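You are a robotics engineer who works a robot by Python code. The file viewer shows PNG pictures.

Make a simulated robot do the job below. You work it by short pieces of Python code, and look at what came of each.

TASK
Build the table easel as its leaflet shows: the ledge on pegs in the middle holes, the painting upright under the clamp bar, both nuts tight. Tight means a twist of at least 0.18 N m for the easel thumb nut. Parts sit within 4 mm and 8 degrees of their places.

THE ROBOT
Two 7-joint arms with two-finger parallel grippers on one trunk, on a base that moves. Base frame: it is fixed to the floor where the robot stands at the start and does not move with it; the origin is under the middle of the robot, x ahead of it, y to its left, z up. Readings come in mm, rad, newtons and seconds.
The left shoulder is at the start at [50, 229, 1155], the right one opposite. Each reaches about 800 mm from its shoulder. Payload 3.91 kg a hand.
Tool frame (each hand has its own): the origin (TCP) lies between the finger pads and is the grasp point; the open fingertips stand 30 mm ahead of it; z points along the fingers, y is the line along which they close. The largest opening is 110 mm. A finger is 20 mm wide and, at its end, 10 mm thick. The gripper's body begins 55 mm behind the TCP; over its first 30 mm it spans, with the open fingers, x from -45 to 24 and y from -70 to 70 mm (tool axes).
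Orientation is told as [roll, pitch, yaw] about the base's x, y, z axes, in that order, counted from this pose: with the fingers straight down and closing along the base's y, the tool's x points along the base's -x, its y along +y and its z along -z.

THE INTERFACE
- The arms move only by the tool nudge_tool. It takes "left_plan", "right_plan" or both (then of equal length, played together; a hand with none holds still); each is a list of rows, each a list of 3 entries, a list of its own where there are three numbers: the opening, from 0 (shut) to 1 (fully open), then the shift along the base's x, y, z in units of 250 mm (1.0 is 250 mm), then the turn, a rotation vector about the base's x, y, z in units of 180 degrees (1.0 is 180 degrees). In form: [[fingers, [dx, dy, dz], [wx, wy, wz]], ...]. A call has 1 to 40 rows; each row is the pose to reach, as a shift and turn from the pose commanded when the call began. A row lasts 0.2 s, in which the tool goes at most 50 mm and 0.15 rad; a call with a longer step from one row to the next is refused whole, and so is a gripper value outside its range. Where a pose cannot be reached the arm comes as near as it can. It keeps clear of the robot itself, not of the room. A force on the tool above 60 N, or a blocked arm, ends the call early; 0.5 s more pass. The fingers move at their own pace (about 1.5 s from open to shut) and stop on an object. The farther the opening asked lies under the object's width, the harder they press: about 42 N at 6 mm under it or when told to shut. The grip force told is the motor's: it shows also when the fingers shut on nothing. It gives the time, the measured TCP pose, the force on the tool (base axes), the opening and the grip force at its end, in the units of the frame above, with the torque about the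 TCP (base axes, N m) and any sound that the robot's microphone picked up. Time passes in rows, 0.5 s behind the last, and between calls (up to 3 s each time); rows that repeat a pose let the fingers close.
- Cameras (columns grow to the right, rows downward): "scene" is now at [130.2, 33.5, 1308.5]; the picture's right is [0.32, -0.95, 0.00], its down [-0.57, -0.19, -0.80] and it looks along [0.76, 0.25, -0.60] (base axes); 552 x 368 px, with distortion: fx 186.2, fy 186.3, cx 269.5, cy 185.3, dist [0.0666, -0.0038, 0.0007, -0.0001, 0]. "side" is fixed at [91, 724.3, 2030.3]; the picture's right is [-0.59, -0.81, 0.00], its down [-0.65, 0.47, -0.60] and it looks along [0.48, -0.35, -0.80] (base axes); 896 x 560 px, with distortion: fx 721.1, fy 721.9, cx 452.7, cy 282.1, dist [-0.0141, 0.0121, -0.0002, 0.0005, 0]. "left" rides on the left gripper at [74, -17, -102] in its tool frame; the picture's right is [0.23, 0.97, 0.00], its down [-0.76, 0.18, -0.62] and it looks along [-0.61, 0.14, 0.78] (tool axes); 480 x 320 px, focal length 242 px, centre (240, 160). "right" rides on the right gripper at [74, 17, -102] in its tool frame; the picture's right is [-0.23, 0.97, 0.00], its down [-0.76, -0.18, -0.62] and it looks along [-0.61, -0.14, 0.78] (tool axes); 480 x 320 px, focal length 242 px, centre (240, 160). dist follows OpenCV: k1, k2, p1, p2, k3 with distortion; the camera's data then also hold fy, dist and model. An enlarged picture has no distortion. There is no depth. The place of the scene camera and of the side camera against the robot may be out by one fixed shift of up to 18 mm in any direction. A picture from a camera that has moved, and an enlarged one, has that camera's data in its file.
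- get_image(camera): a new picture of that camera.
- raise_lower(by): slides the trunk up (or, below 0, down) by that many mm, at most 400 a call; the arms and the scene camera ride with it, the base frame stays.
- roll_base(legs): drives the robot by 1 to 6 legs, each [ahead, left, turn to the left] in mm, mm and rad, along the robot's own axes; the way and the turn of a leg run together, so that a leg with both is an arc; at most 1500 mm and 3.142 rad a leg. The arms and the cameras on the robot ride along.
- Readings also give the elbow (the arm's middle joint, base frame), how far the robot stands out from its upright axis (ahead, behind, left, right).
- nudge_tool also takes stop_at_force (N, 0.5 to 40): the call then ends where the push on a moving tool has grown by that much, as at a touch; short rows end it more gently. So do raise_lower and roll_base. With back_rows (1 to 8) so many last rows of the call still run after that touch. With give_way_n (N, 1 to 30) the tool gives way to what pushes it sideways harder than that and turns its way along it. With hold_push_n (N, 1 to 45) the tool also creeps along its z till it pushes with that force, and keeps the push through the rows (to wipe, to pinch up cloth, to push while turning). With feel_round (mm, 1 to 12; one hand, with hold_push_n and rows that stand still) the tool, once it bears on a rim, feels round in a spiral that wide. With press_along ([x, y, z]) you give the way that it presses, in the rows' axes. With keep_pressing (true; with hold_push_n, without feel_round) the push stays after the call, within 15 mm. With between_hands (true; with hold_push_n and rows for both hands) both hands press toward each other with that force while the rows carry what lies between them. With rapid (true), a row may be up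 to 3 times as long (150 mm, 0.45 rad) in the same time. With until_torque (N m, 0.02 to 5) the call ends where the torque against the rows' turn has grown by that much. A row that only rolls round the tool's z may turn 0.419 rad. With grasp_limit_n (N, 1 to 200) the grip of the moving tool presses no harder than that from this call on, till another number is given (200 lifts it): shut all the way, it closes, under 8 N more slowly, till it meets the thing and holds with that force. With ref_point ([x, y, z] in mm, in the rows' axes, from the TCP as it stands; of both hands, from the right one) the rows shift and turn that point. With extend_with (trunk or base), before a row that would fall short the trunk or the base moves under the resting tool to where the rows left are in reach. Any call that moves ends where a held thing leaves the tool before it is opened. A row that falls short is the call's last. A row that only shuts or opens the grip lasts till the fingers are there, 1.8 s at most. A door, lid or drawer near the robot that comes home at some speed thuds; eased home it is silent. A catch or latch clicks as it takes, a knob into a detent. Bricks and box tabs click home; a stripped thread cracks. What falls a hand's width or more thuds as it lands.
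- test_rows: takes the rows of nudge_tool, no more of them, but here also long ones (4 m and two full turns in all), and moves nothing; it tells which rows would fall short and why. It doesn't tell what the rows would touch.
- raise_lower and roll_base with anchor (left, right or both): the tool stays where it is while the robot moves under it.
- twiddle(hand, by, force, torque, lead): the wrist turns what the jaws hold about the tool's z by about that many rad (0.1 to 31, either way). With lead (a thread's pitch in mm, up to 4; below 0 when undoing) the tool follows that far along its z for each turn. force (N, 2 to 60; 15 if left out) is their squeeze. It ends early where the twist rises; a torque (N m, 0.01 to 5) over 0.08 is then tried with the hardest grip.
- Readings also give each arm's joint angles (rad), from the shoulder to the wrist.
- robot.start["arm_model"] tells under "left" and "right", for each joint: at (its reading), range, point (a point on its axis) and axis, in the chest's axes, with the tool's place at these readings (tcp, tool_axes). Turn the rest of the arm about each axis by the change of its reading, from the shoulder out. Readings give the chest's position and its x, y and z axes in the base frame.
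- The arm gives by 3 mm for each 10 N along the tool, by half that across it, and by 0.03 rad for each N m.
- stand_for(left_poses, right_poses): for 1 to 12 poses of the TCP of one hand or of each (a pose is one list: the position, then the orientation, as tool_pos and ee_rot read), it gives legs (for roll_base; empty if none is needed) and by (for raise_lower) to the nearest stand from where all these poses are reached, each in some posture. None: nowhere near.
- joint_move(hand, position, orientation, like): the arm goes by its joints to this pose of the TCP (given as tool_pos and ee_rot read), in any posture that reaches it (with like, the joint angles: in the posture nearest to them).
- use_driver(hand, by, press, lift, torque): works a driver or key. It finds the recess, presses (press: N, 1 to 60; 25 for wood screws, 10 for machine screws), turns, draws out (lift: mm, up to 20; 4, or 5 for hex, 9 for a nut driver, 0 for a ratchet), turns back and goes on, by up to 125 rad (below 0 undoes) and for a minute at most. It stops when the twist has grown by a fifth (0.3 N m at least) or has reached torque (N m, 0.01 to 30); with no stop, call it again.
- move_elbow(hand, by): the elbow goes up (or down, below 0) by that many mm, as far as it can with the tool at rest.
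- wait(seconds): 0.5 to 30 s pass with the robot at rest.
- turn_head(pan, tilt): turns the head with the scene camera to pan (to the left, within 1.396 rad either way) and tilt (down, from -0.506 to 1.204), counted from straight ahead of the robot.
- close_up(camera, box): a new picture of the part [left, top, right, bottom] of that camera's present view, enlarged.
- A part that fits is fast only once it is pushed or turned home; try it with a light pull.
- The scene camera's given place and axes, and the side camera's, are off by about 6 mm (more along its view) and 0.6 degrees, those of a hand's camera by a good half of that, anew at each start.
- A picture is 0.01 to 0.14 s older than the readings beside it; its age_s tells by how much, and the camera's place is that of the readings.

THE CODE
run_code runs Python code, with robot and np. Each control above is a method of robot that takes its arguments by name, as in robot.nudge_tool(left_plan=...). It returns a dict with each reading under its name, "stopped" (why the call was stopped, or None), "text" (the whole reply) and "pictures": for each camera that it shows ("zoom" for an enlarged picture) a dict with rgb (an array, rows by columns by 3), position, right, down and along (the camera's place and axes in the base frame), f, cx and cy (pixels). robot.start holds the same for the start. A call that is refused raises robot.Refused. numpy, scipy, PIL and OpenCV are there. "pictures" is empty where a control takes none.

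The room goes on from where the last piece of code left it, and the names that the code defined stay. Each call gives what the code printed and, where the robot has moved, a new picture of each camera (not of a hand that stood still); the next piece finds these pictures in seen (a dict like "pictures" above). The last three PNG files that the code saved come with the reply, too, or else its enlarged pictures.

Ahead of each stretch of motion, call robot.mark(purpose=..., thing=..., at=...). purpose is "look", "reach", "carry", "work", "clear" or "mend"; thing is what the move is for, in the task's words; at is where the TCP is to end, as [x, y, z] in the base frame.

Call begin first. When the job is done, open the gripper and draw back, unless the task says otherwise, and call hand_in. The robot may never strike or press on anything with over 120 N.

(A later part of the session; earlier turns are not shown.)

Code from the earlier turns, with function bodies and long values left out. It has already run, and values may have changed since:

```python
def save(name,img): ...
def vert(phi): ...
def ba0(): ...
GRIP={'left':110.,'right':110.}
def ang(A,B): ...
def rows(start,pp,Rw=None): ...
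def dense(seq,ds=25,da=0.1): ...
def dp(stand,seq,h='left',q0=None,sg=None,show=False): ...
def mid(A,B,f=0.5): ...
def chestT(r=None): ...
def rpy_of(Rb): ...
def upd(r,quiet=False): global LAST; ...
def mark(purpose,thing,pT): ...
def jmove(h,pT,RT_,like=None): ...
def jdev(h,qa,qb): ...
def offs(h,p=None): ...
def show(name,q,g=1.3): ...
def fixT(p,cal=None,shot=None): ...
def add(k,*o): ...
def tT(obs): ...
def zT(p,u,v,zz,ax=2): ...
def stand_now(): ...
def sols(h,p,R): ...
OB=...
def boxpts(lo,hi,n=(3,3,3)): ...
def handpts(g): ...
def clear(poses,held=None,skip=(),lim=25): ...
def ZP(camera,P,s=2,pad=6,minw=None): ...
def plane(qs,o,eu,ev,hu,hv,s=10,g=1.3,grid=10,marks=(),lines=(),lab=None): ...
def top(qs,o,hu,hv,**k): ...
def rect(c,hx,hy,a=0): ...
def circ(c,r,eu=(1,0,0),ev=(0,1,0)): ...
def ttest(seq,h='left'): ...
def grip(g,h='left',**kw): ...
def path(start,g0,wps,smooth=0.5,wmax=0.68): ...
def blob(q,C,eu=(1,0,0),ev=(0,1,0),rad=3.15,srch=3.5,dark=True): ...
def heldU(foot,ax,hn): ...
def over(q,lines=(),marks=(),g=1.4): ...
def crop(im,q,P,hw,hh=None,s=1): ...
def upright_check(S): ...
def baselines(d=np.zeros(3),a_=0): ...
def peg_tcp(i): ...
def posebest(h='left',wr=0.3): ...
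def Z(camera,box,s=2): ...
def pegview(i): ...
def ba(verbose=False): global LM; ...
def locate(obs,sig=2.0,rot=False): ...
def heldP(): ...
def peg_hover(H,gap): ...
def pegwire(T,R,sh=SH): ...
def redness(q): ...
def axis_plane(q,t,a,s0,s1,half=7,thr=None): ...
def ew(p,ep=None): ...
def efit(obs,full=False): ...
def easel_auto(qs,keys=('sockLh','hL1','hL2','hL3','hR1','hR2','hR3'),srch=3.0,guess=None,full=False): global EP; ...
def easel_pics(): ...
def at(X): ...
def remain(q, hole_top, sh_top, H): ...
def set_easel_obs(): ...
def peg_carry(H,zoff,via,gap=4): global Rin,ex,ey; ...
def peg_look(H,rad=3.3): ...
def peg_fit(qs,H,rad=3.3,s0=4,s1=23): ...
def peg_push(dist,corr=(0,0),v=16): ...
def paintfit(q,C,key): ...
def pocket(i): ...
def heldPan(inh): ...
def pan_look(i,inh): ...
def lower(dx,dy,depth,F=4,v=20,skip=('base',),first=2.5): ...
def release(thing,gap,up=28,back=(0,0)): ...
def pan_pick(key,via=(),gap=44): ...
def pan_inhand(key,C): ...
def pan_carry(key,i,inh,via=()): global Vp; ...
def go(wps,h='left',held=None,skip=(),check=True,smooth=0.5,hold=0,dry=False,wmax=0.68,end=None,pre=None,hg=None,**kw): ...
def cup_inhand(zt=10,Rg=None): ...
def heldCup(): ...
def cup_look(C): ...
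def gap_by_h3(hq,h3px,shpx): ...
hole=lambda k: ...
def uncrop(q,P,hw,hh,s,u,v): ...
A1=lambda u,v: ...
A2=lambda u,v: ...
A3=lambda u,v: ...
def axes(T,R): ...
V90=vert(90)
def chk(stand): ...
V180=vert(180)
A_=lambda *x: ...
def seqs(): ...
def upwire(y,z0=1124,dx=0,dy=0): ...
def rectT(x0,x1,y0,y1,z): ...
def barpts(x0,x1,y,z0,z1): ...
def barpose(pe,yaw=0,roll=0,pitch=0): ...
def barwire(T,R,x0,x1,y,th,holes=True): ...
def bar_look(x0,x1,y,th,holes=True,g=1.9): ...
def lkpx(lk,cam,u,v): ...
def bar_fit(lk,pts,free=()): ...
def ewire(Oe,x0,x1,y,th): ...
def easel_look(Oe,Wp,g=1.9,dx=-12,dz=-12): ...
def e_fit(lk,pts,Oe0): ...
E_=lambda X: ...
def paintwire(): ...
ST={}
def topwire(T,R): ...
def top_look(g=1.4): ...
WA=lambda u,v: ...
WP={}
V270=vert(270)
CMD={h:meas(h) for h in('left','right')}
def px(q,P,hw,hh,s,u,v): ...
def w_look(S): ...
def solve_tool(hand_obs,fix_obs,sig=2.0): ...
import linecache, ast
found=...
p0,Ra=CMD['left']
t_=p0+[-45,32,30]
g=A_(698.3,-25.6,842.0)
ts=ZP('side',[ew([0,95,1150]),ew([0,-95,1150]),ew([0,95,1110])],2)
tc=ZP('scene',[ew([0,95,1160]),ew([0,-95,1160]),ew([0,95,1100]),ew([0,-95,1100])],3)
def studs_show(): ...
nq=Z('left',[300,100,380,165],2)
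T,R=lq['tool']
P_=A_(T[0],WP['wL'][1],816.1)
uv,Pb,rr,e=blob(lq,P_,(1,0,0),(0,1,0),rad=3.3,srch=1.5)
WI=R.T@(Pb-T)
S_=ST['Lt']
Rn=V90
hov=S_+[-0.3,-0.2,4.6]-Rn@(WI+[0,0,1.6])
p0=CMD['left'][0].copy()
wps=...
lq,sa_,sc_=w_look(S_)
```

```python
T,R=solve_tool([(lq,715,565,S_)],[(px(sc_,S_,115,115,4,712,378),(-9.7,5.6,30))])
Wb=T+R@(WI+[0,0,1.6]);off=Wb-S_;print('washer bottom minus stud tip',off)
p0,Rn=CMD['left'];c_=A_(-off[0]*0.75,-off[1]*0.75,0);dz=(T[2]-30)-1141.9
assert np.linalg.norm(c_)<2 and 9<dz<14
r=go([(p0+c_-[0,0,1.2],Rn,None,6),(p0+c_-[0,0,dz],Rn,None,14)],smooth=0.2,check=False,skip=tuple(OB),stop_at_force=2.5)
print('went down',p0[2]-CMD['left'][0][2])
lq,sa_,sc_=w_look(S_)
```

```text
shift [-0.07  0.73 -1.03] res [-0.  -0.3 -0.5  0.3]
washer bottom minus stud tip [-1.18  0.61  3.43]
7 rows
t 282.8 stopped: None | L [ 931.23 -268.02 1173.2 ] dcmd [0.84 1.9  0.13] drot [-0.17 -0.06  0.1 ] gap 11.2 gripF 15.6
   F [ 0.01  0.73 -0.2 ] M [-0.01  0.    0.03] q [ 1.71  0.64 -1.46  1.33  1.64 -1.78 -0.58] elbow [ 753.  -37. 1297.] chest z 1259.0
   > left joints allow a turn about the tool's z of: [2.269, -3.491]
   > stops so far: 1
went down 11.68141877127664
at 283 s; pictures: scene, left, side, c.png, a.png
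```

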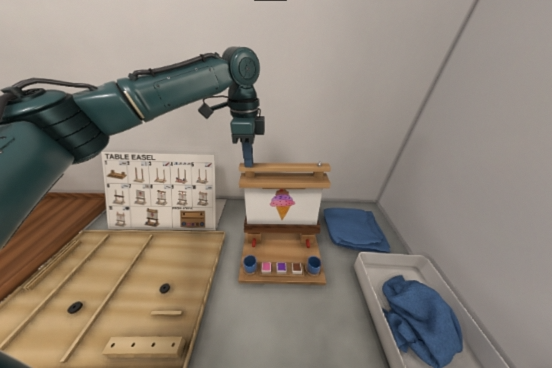

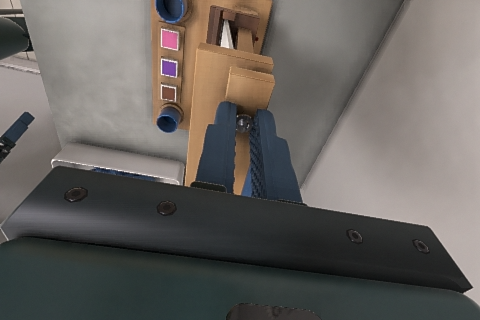

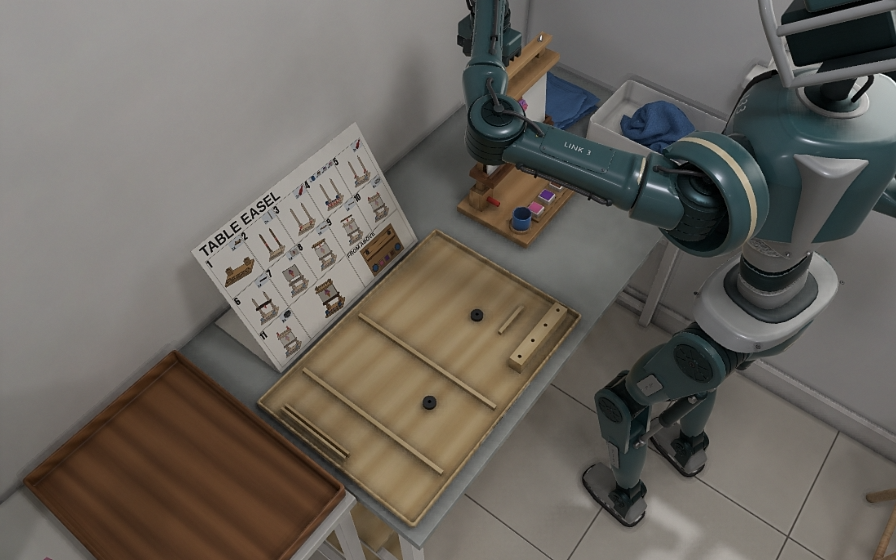

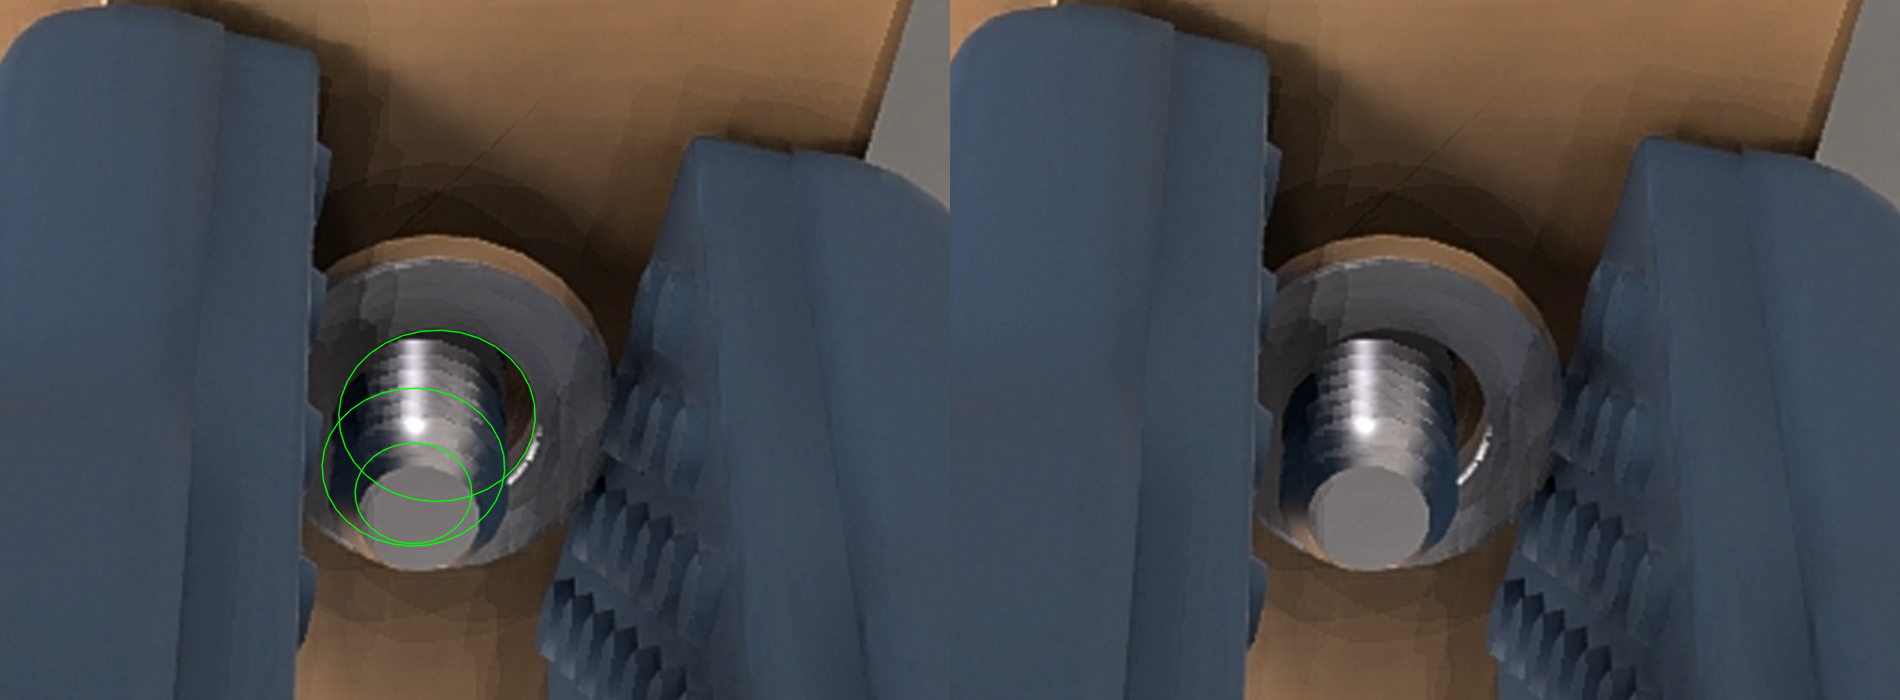

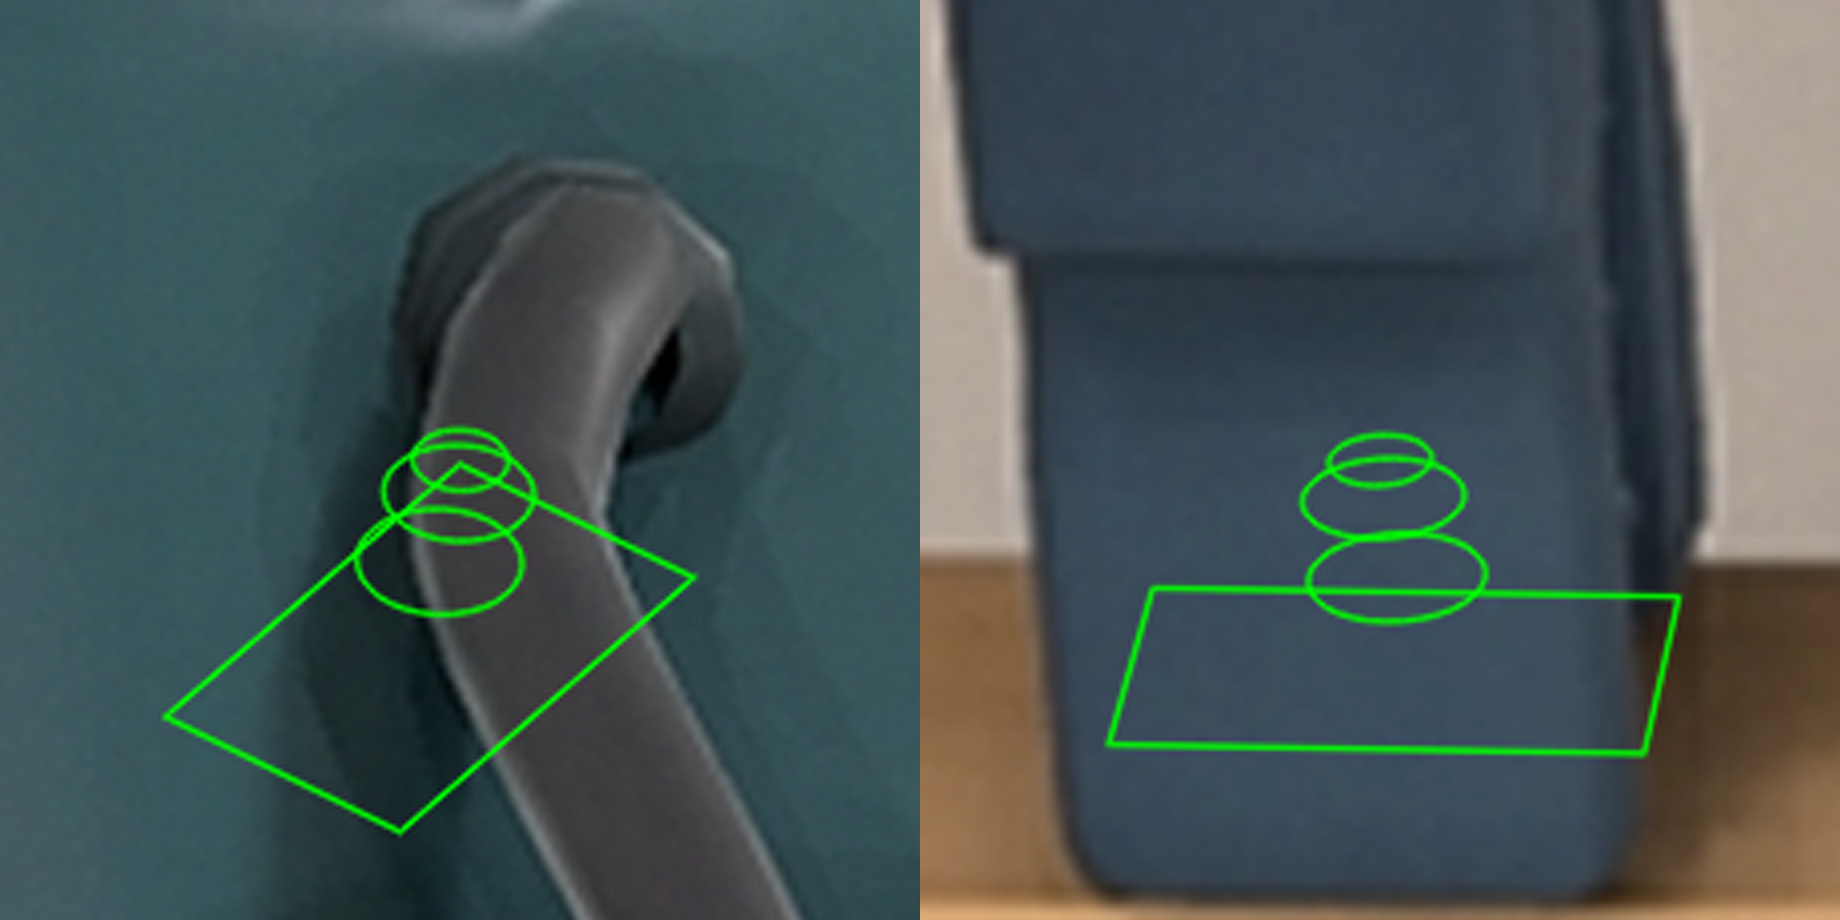

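```python
p0,Ra=CMD['left'];t_=p0+[-48,22,30]
mark('clear','washer',t_)
r=go([(p0+[0,0,22],Ra,22,80),(t_,Ra,30,160)],pre=22,smooth=0.3,skip=('topE','upL'))
NR=A_(757.6,-20.4,817.8)
g=A_(NR[0]-0.2,NR[1],839.0)
mark('reach','thumb nut',g)
r=go([(A_(815,-175,1150),vert(110),38,200),(A_(770,-65,970),vert(165),38,220),(g+[1,-4,52],V180,38,170),(g+[0,0,16],V180,38,80),(g,V180,38,28)],hold=1,skip=('nutR',))
lq=Z('left',[195,80,295,147],3);save('c.png',over(lq,[circ(NR,12.5),circ(NR,3.0),circ(NR-[0,0,9],12.5)],g=1.5))
ts=ZP('side',[ew([0,95,1150]),ew([0,-95,1150]),ew([0,95,1110])],2);tc=ZP('scene',[ew([0,95,1160]),ew([0,-95,1160]),ew([0,95,1100]),ew([0,-95,1100])],3)
studs_show()
```

```text
6 rows
t 284.7 stopped: None | L [ 881.19 -246.11 1201.  ] dcmd [-1.2   1.82 -2.07] drot [-0.29 -0.06  0.1 ] gap 30.4 gripF 0.1
   F [ 0.2  -0.37 -0.7 ] M [-0.01  0.    0.02] q [ 1.76  0.77 -1.43  1.57  1.72 -1.84 -0.46] elbow [ 736.    1. 1309.] chest z 1259.7
   > left joints allow a turn about the tool's z of: [2.443, -3.491]
   > stops so far: 1
near: {'tray': (4.0, 20, (-10, 19, 30)), 'table': (9.0, 20, (-10, 19, 30))}
22 rows
t 289.3 stopped: None | L [755.76 -20.28 839.5 ] dcmd [-1.64  0.12  0.5 ] drot [-0.06 -0.34 -0.23] gap 38.0 gripF 0.1
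   F [0.05 0.51 0.  ] M [-0.01  0.01 -0.03] q [ 1.02  1.41 -1.78  1.88  1.19 -0.89  0.9 ] elbow [ 599.  146. 1223.] chest z 1264.1
   > left joints allow a turn about the tool's z of: [3.84, -2.094]
   > stops so far: 1
at 289 s; pictures: scene, left, side, c.png, a.png, b.png
```

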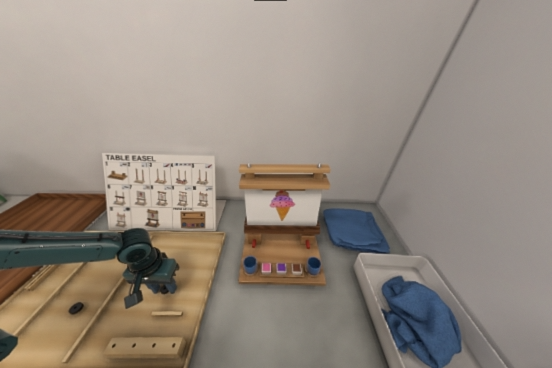

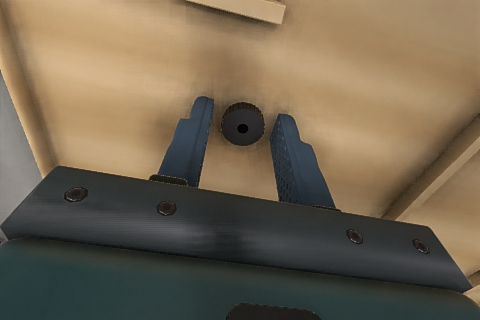

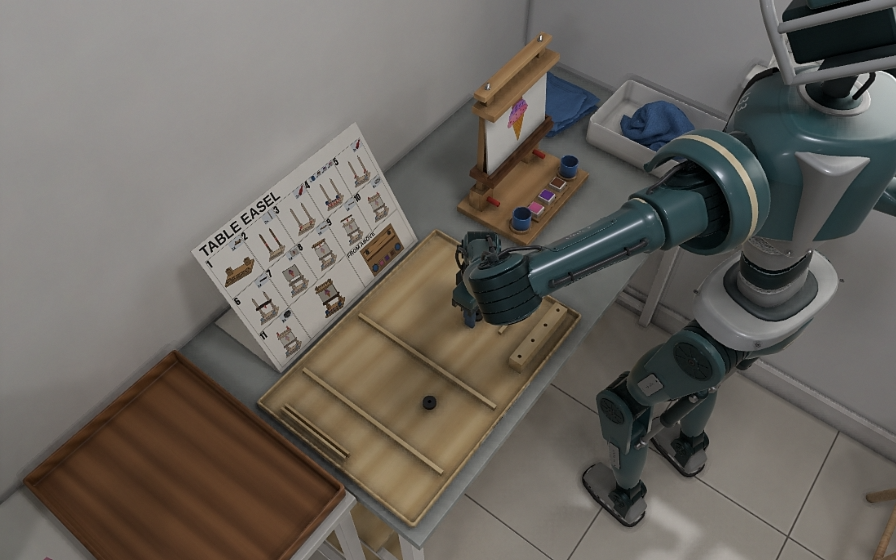

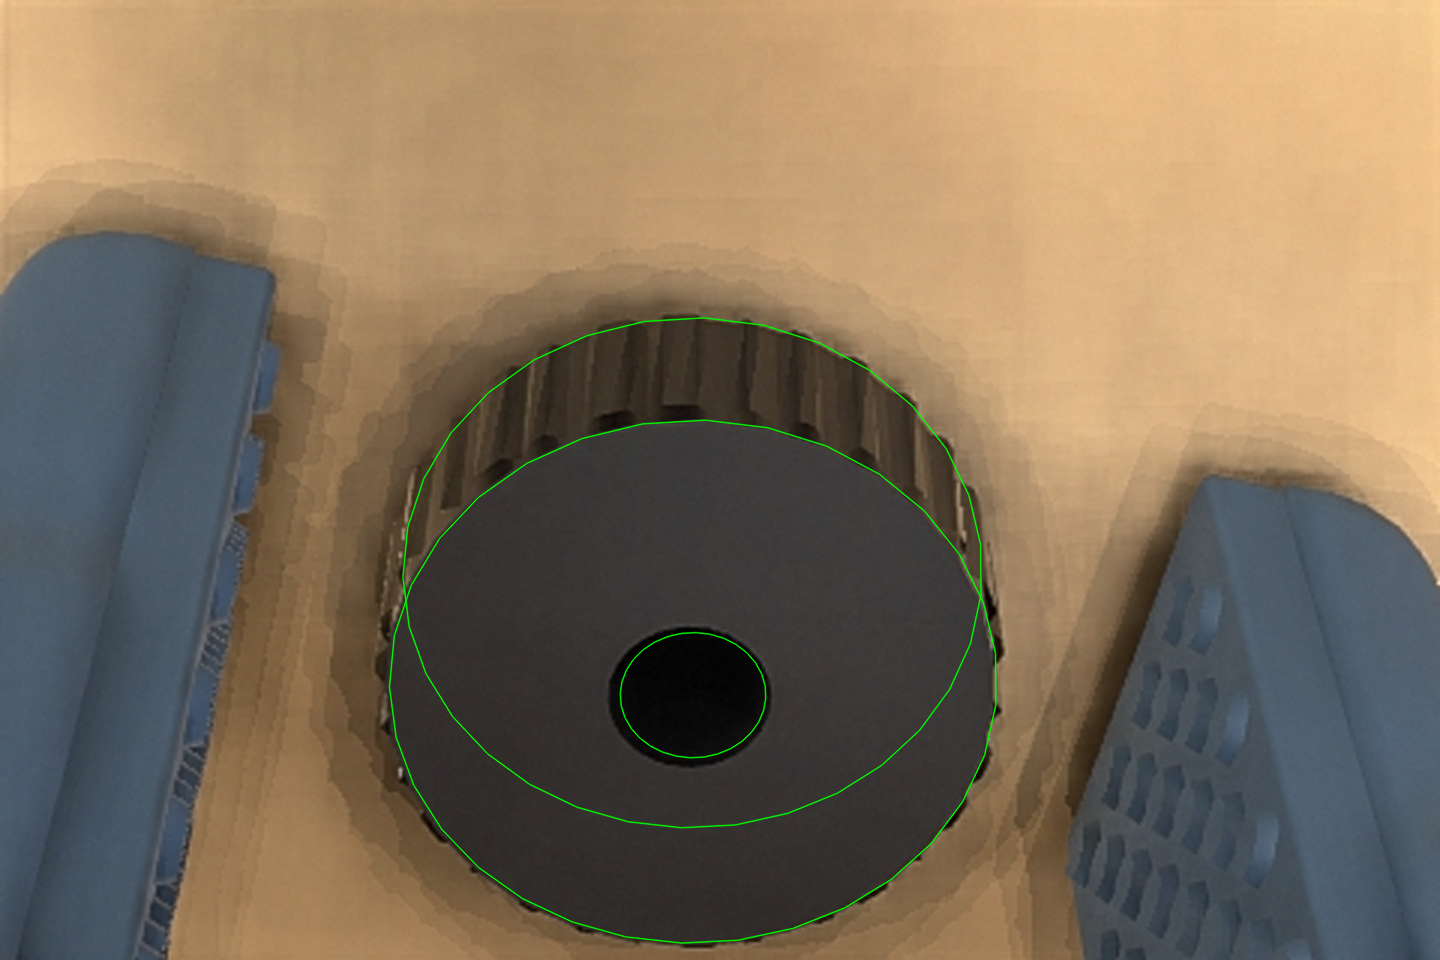

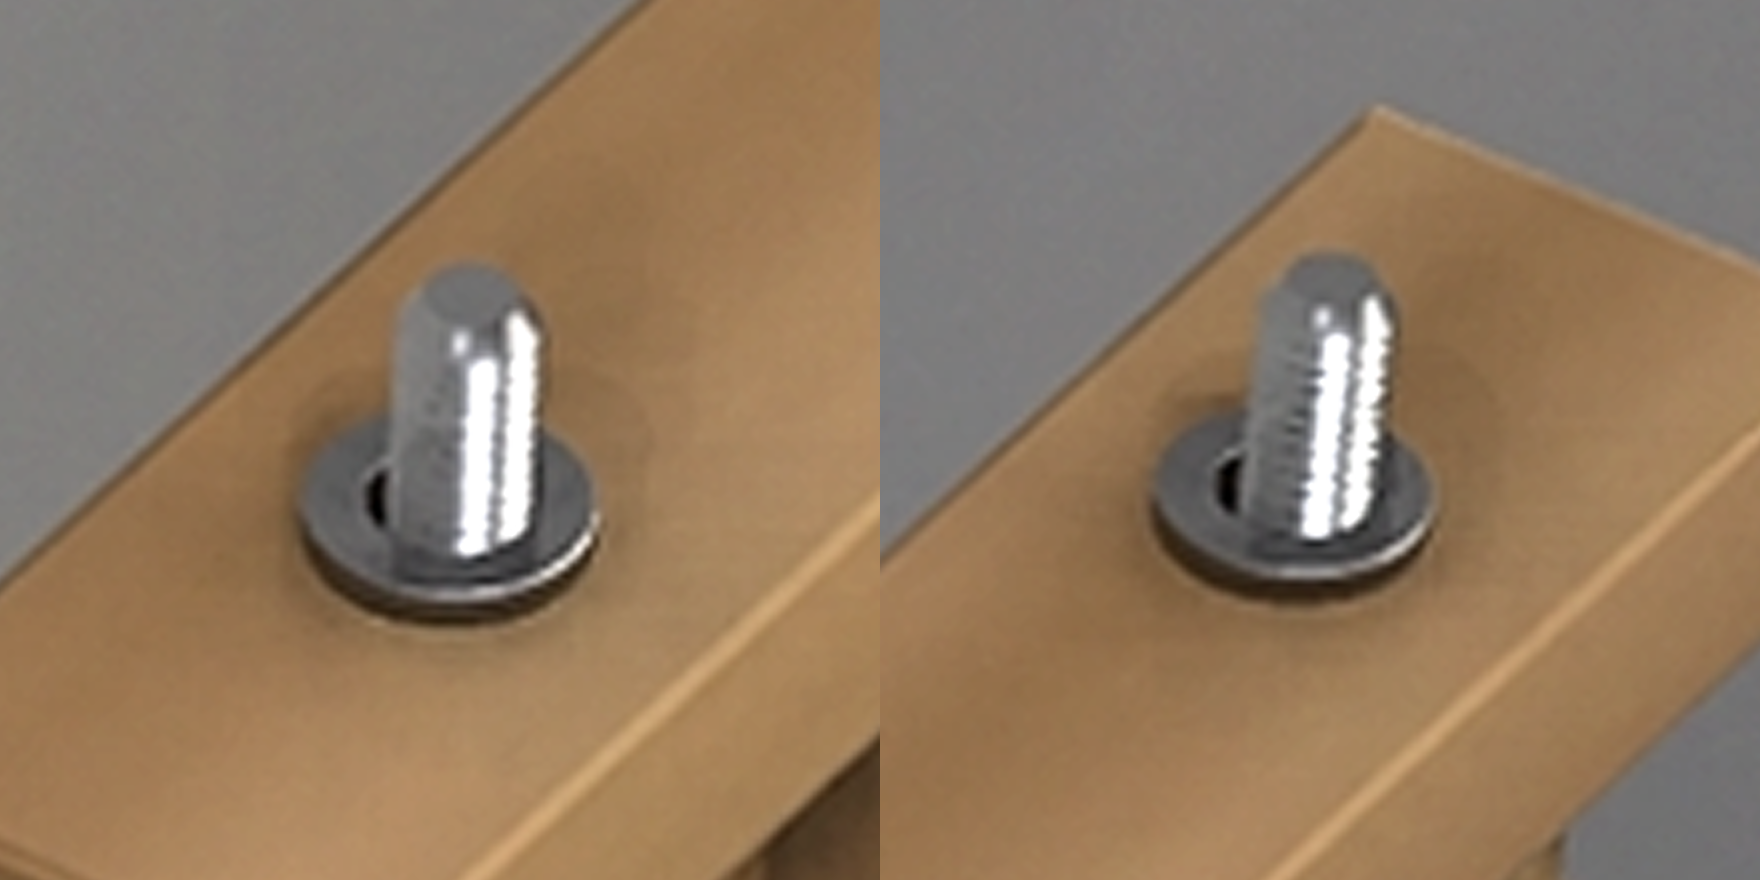

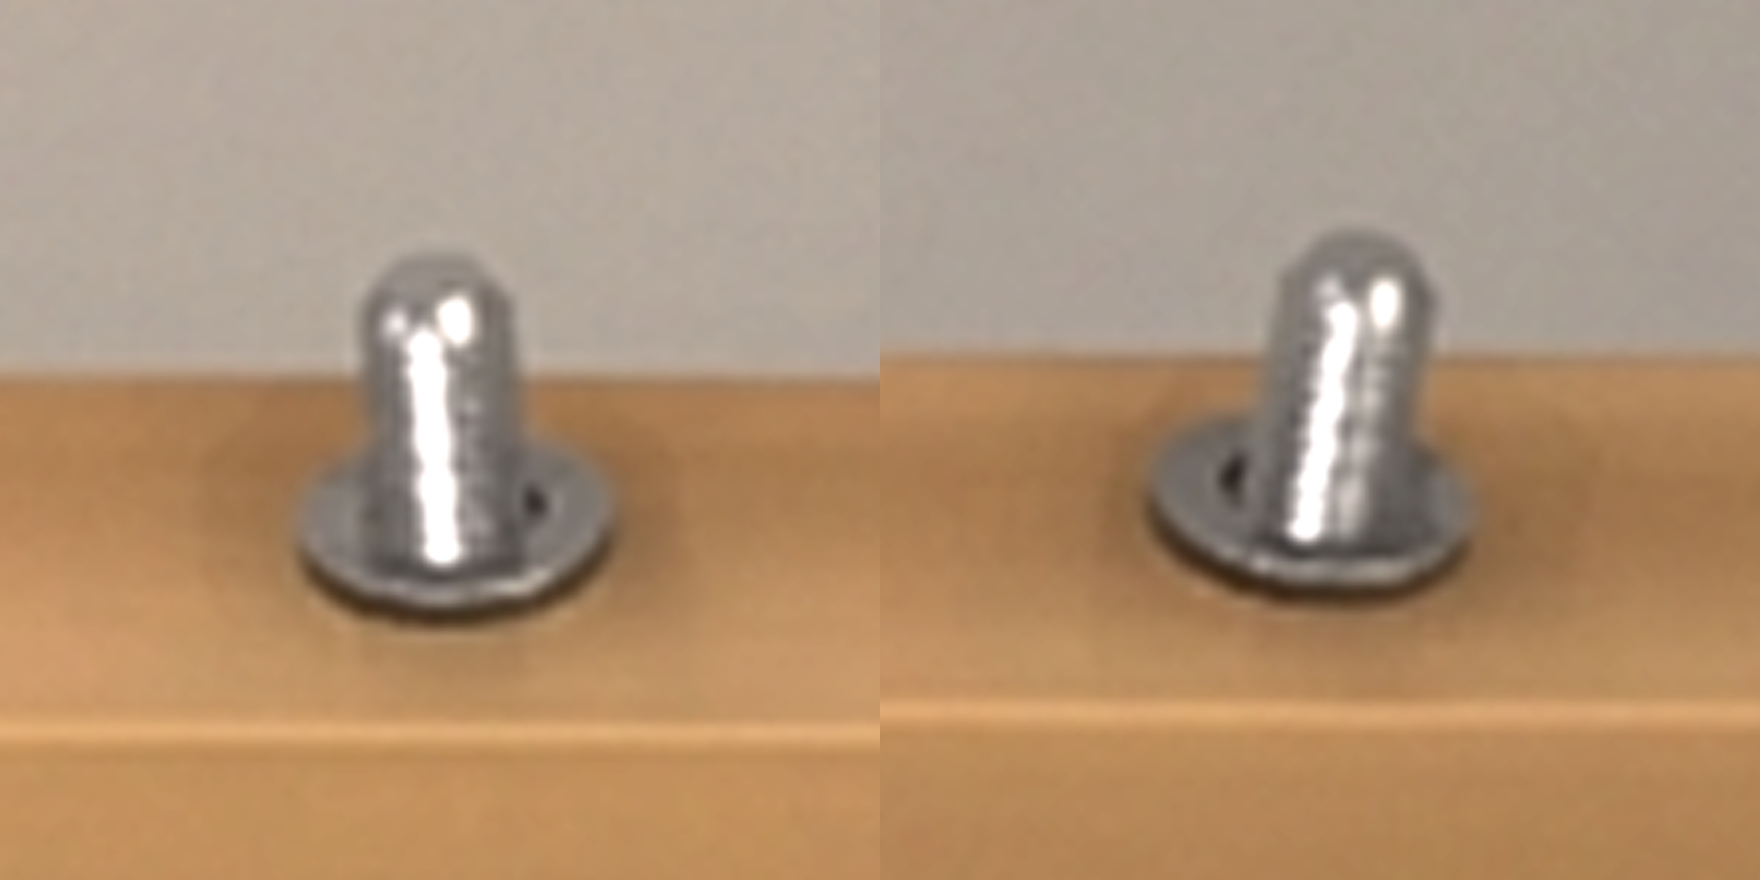

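```python
import inspect
p0,R0=CMD['left'];t_=p0+[0.6,0,0]
mark('reach','thumb nut',t_)
r=robot.nudge_tool(left_plan=rows(CMD['left'],[(t_,R0,30.),(t_,R0,0.)]),grasp_limit_n=25)
CMD['left']=(t_,R0);GRIP['left']=0.;upd(r)
lq=Z('left',[195,80,295,147],3)
T,R=lq['tool'];print(T)
def nutL(C,R_=np.eye(3)): return [circ(C,12.5),circ(C,3.3),circ(C-[0,0,9],12.5)]
save('c.png',over(lq,nutL(T+R@[0,0,21.3]),g=1.2))
```

```text
t 290.5 stopped: None | L [757.71 -20.03 839.3 ] dcmd [-0.29  0.37  0.3 ] drot [-0.06 -0.34 -0.23] gap 24.3 gripF 22.0
   F [-0.44 -0.08 -0.1 ] M [-0.02  0.01 -0.02] q [ 1.02  1.4  -1.78  1.87  1.19 -0.89  0.9 ] elbow [ 599.  146. 1223.] chest z 1264.1
   > left joints allow a turn about the tool's z of: [3.84, -2.094]
   > stops so far: 1
[757.91 -20.29 839.09]
at 291 s; pictures: scene, left, side, c.png
```

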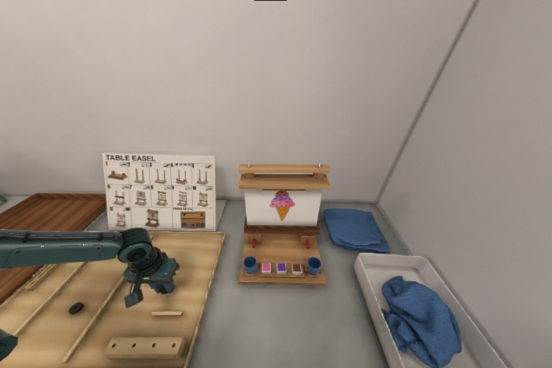

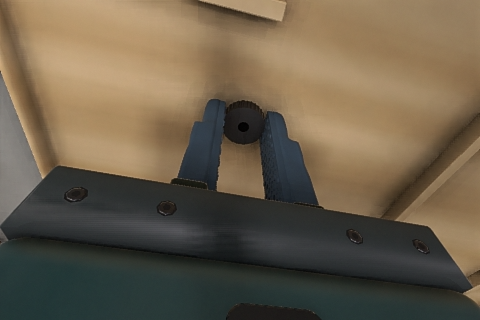

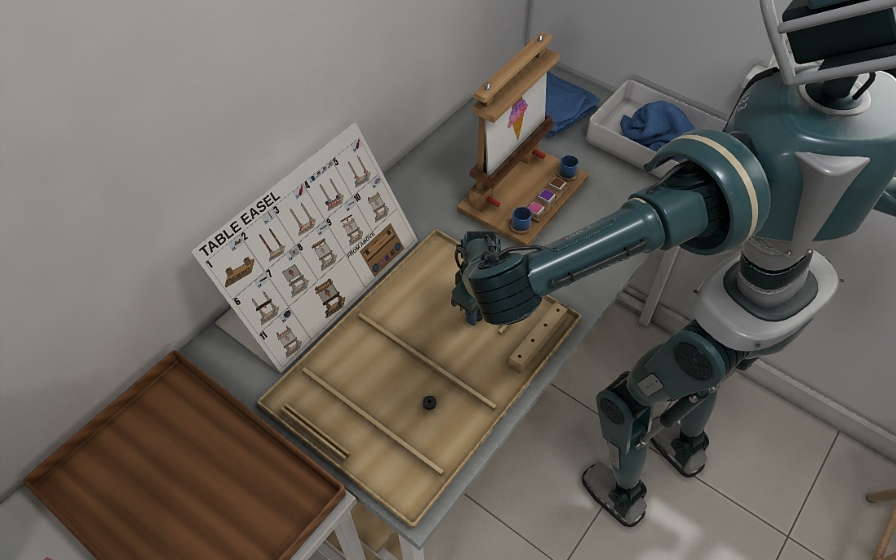

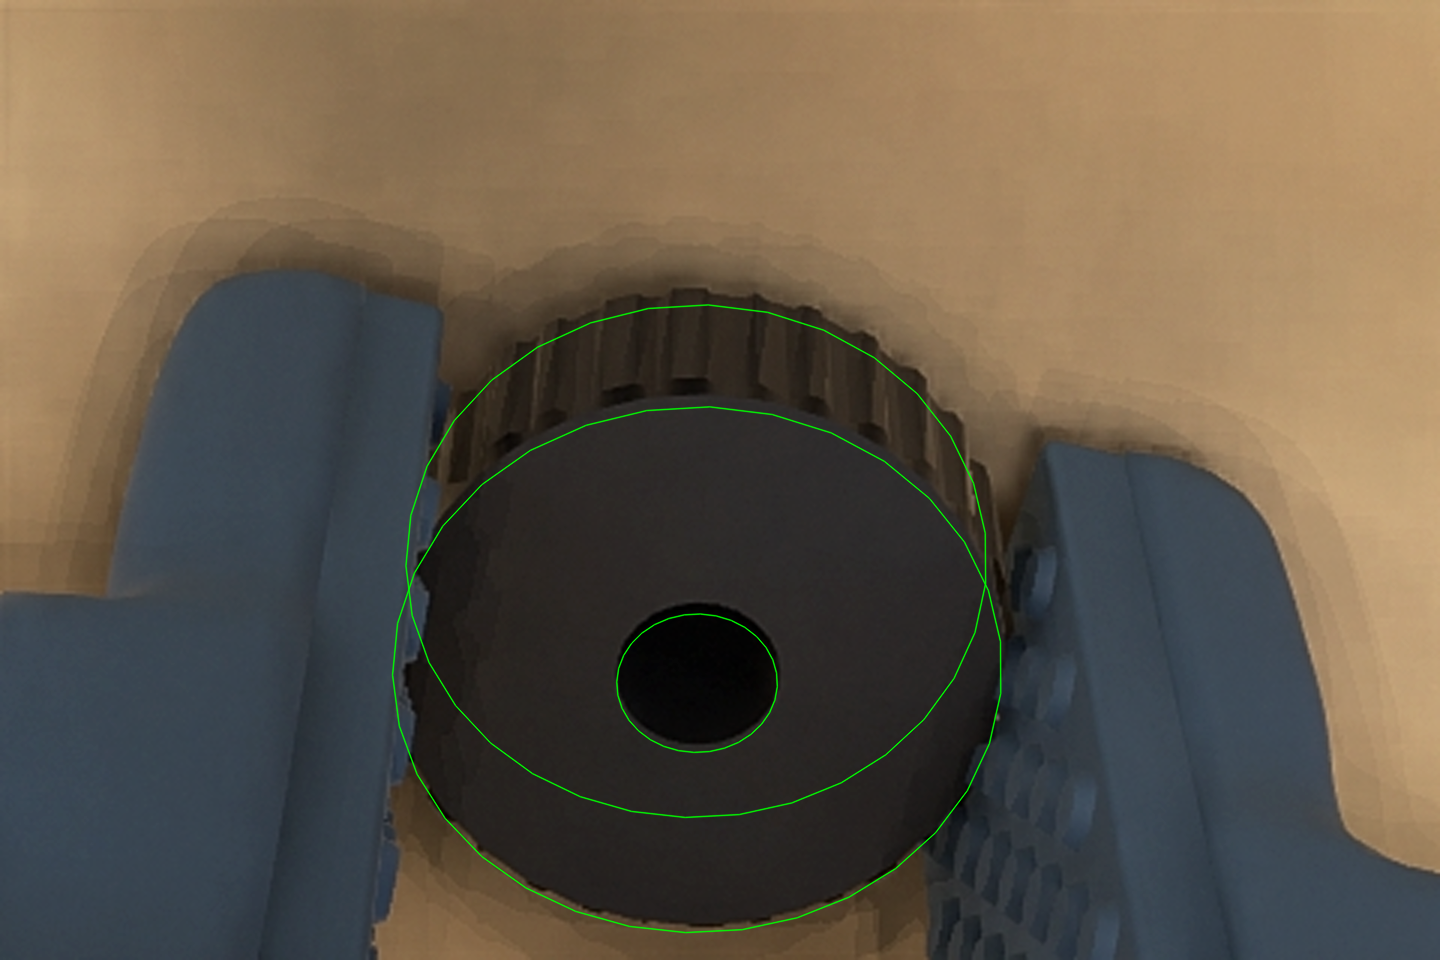

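```python
NB=34.4
S=np.array(ST['Rt']);hov=S+[0.6,0,NB+6.0]
p0=CMD['left'][0]
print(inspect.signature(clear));print(list(OB))
held=[np.array([12.5*np.cos(a),12.5*np.sin(a),NB]) for a in np.arange(0,6.28,0.8)]
wps=[(p0+[0,0,35],V180,None,120),((765,-170,1010),vert(215),None,240),((820,-370,1175),vert(255),None,240),(hov+[-45,30,15],V270,None,170),(hov+[-5,3,9],V270,None,90),(hov,V270,None,35)]
pp=go(wps,held=np.array(held),skip=('nutR',),dry=True,hg=25)
```

```text
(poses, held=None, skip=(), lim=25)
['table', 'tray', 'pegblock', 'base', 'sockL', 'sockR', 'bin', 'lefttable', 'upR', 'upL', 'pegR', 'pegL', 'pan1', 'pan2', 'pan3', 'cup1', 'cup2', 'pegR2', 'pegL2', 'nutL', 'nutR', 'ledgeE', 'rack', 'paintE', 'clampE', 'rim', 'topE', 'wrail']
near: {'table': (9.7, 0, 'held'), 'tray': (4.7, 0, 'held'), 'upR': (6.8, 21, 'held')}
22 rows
at 291 s; pictures: scene, side
```

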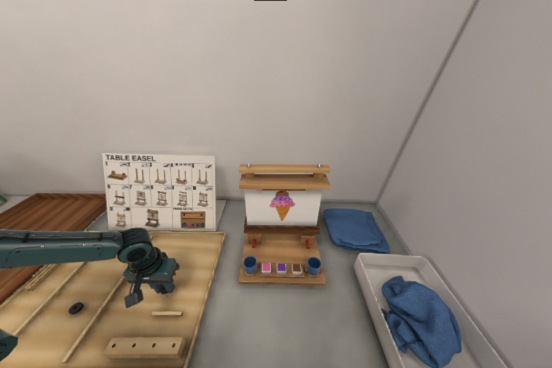

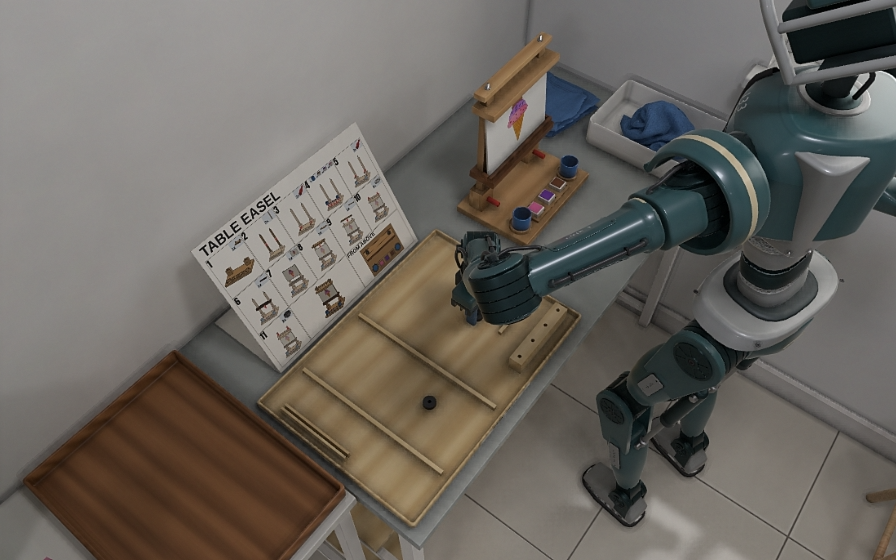

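```python
mark('carry','thumb nut',hov)
r=go(wps,held=np.array(held),skip=('nutR',),hg=25)
def n_look(S):
    lq=Z('left',[190,70,300,143],3);T,R=lq['tool']
    W=S-[0,0,10.4]
    L=[circ(T+R@[0,0,21.5],12.5),circ(T+R@[0,0,21.5],3.3),circ(W,9),circ(W,3)]
    save('c.png',over(lq,L,g=1.2))
    sa=ZP('side',[S],2);sc_=ZP('scene',[S],3)
    L2=[circ(T+R@[0,0,21.5],12.5),circ(T+R@[0,0,NB],6),circ(S,1.9),circ(S-[0,0,1.6],3),circ(W,9)]
    save('a.png',np.hstack([crop(over(sa,L2,g=1.5),sa,S,115,115,4),crop(over(sc_,L2,g=1.4),sc_,S,115,115,4)]))
    save('b.png',np.hstack([crop(over(sa,[],g=1.5),sa,S,115,115,4),crop(over(sc_,[],g=1.4),sc_,S,115,115,4)]))
    print('tool',T,'nut bottom - tip',T+R@[0,0,NB]-S)
    return lq,sa,sc_
lq,sa,sc1=n_look(S)
```

```text
near: {'table': (9.7, 0, 'held'), 'tray': (4.7, 0, 'held'), 'upR': (6.8, 21, 'held')}
22 rows
t 295.3 stopped: None | L [ 935.92 -459.54 1194.4 ] dcmd [-0.08 -0.12  1.16] drot [ 0.29 -0.29  0.13] gap 24.3 gripF 22.3
   F [ 0.23 -0.28 -0.1 ] M [-0.03  0.01 -0.02] q [ 1.77 -0.04 -1.49  0.58  1.61 -1.78  2.48] elbow [ 739. -241. 1322.] chest z 1260.3
   > left joints allow a turn about the tool's z of: [5.411, -0.524]
   > stops so far: 1
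tool [ 935.98 -459.46 1193.59] nut bottom - tip [0.68 0.07 6.35]
at 295 s; pictures: scene, left, side, c.png, a.png, b.png
```

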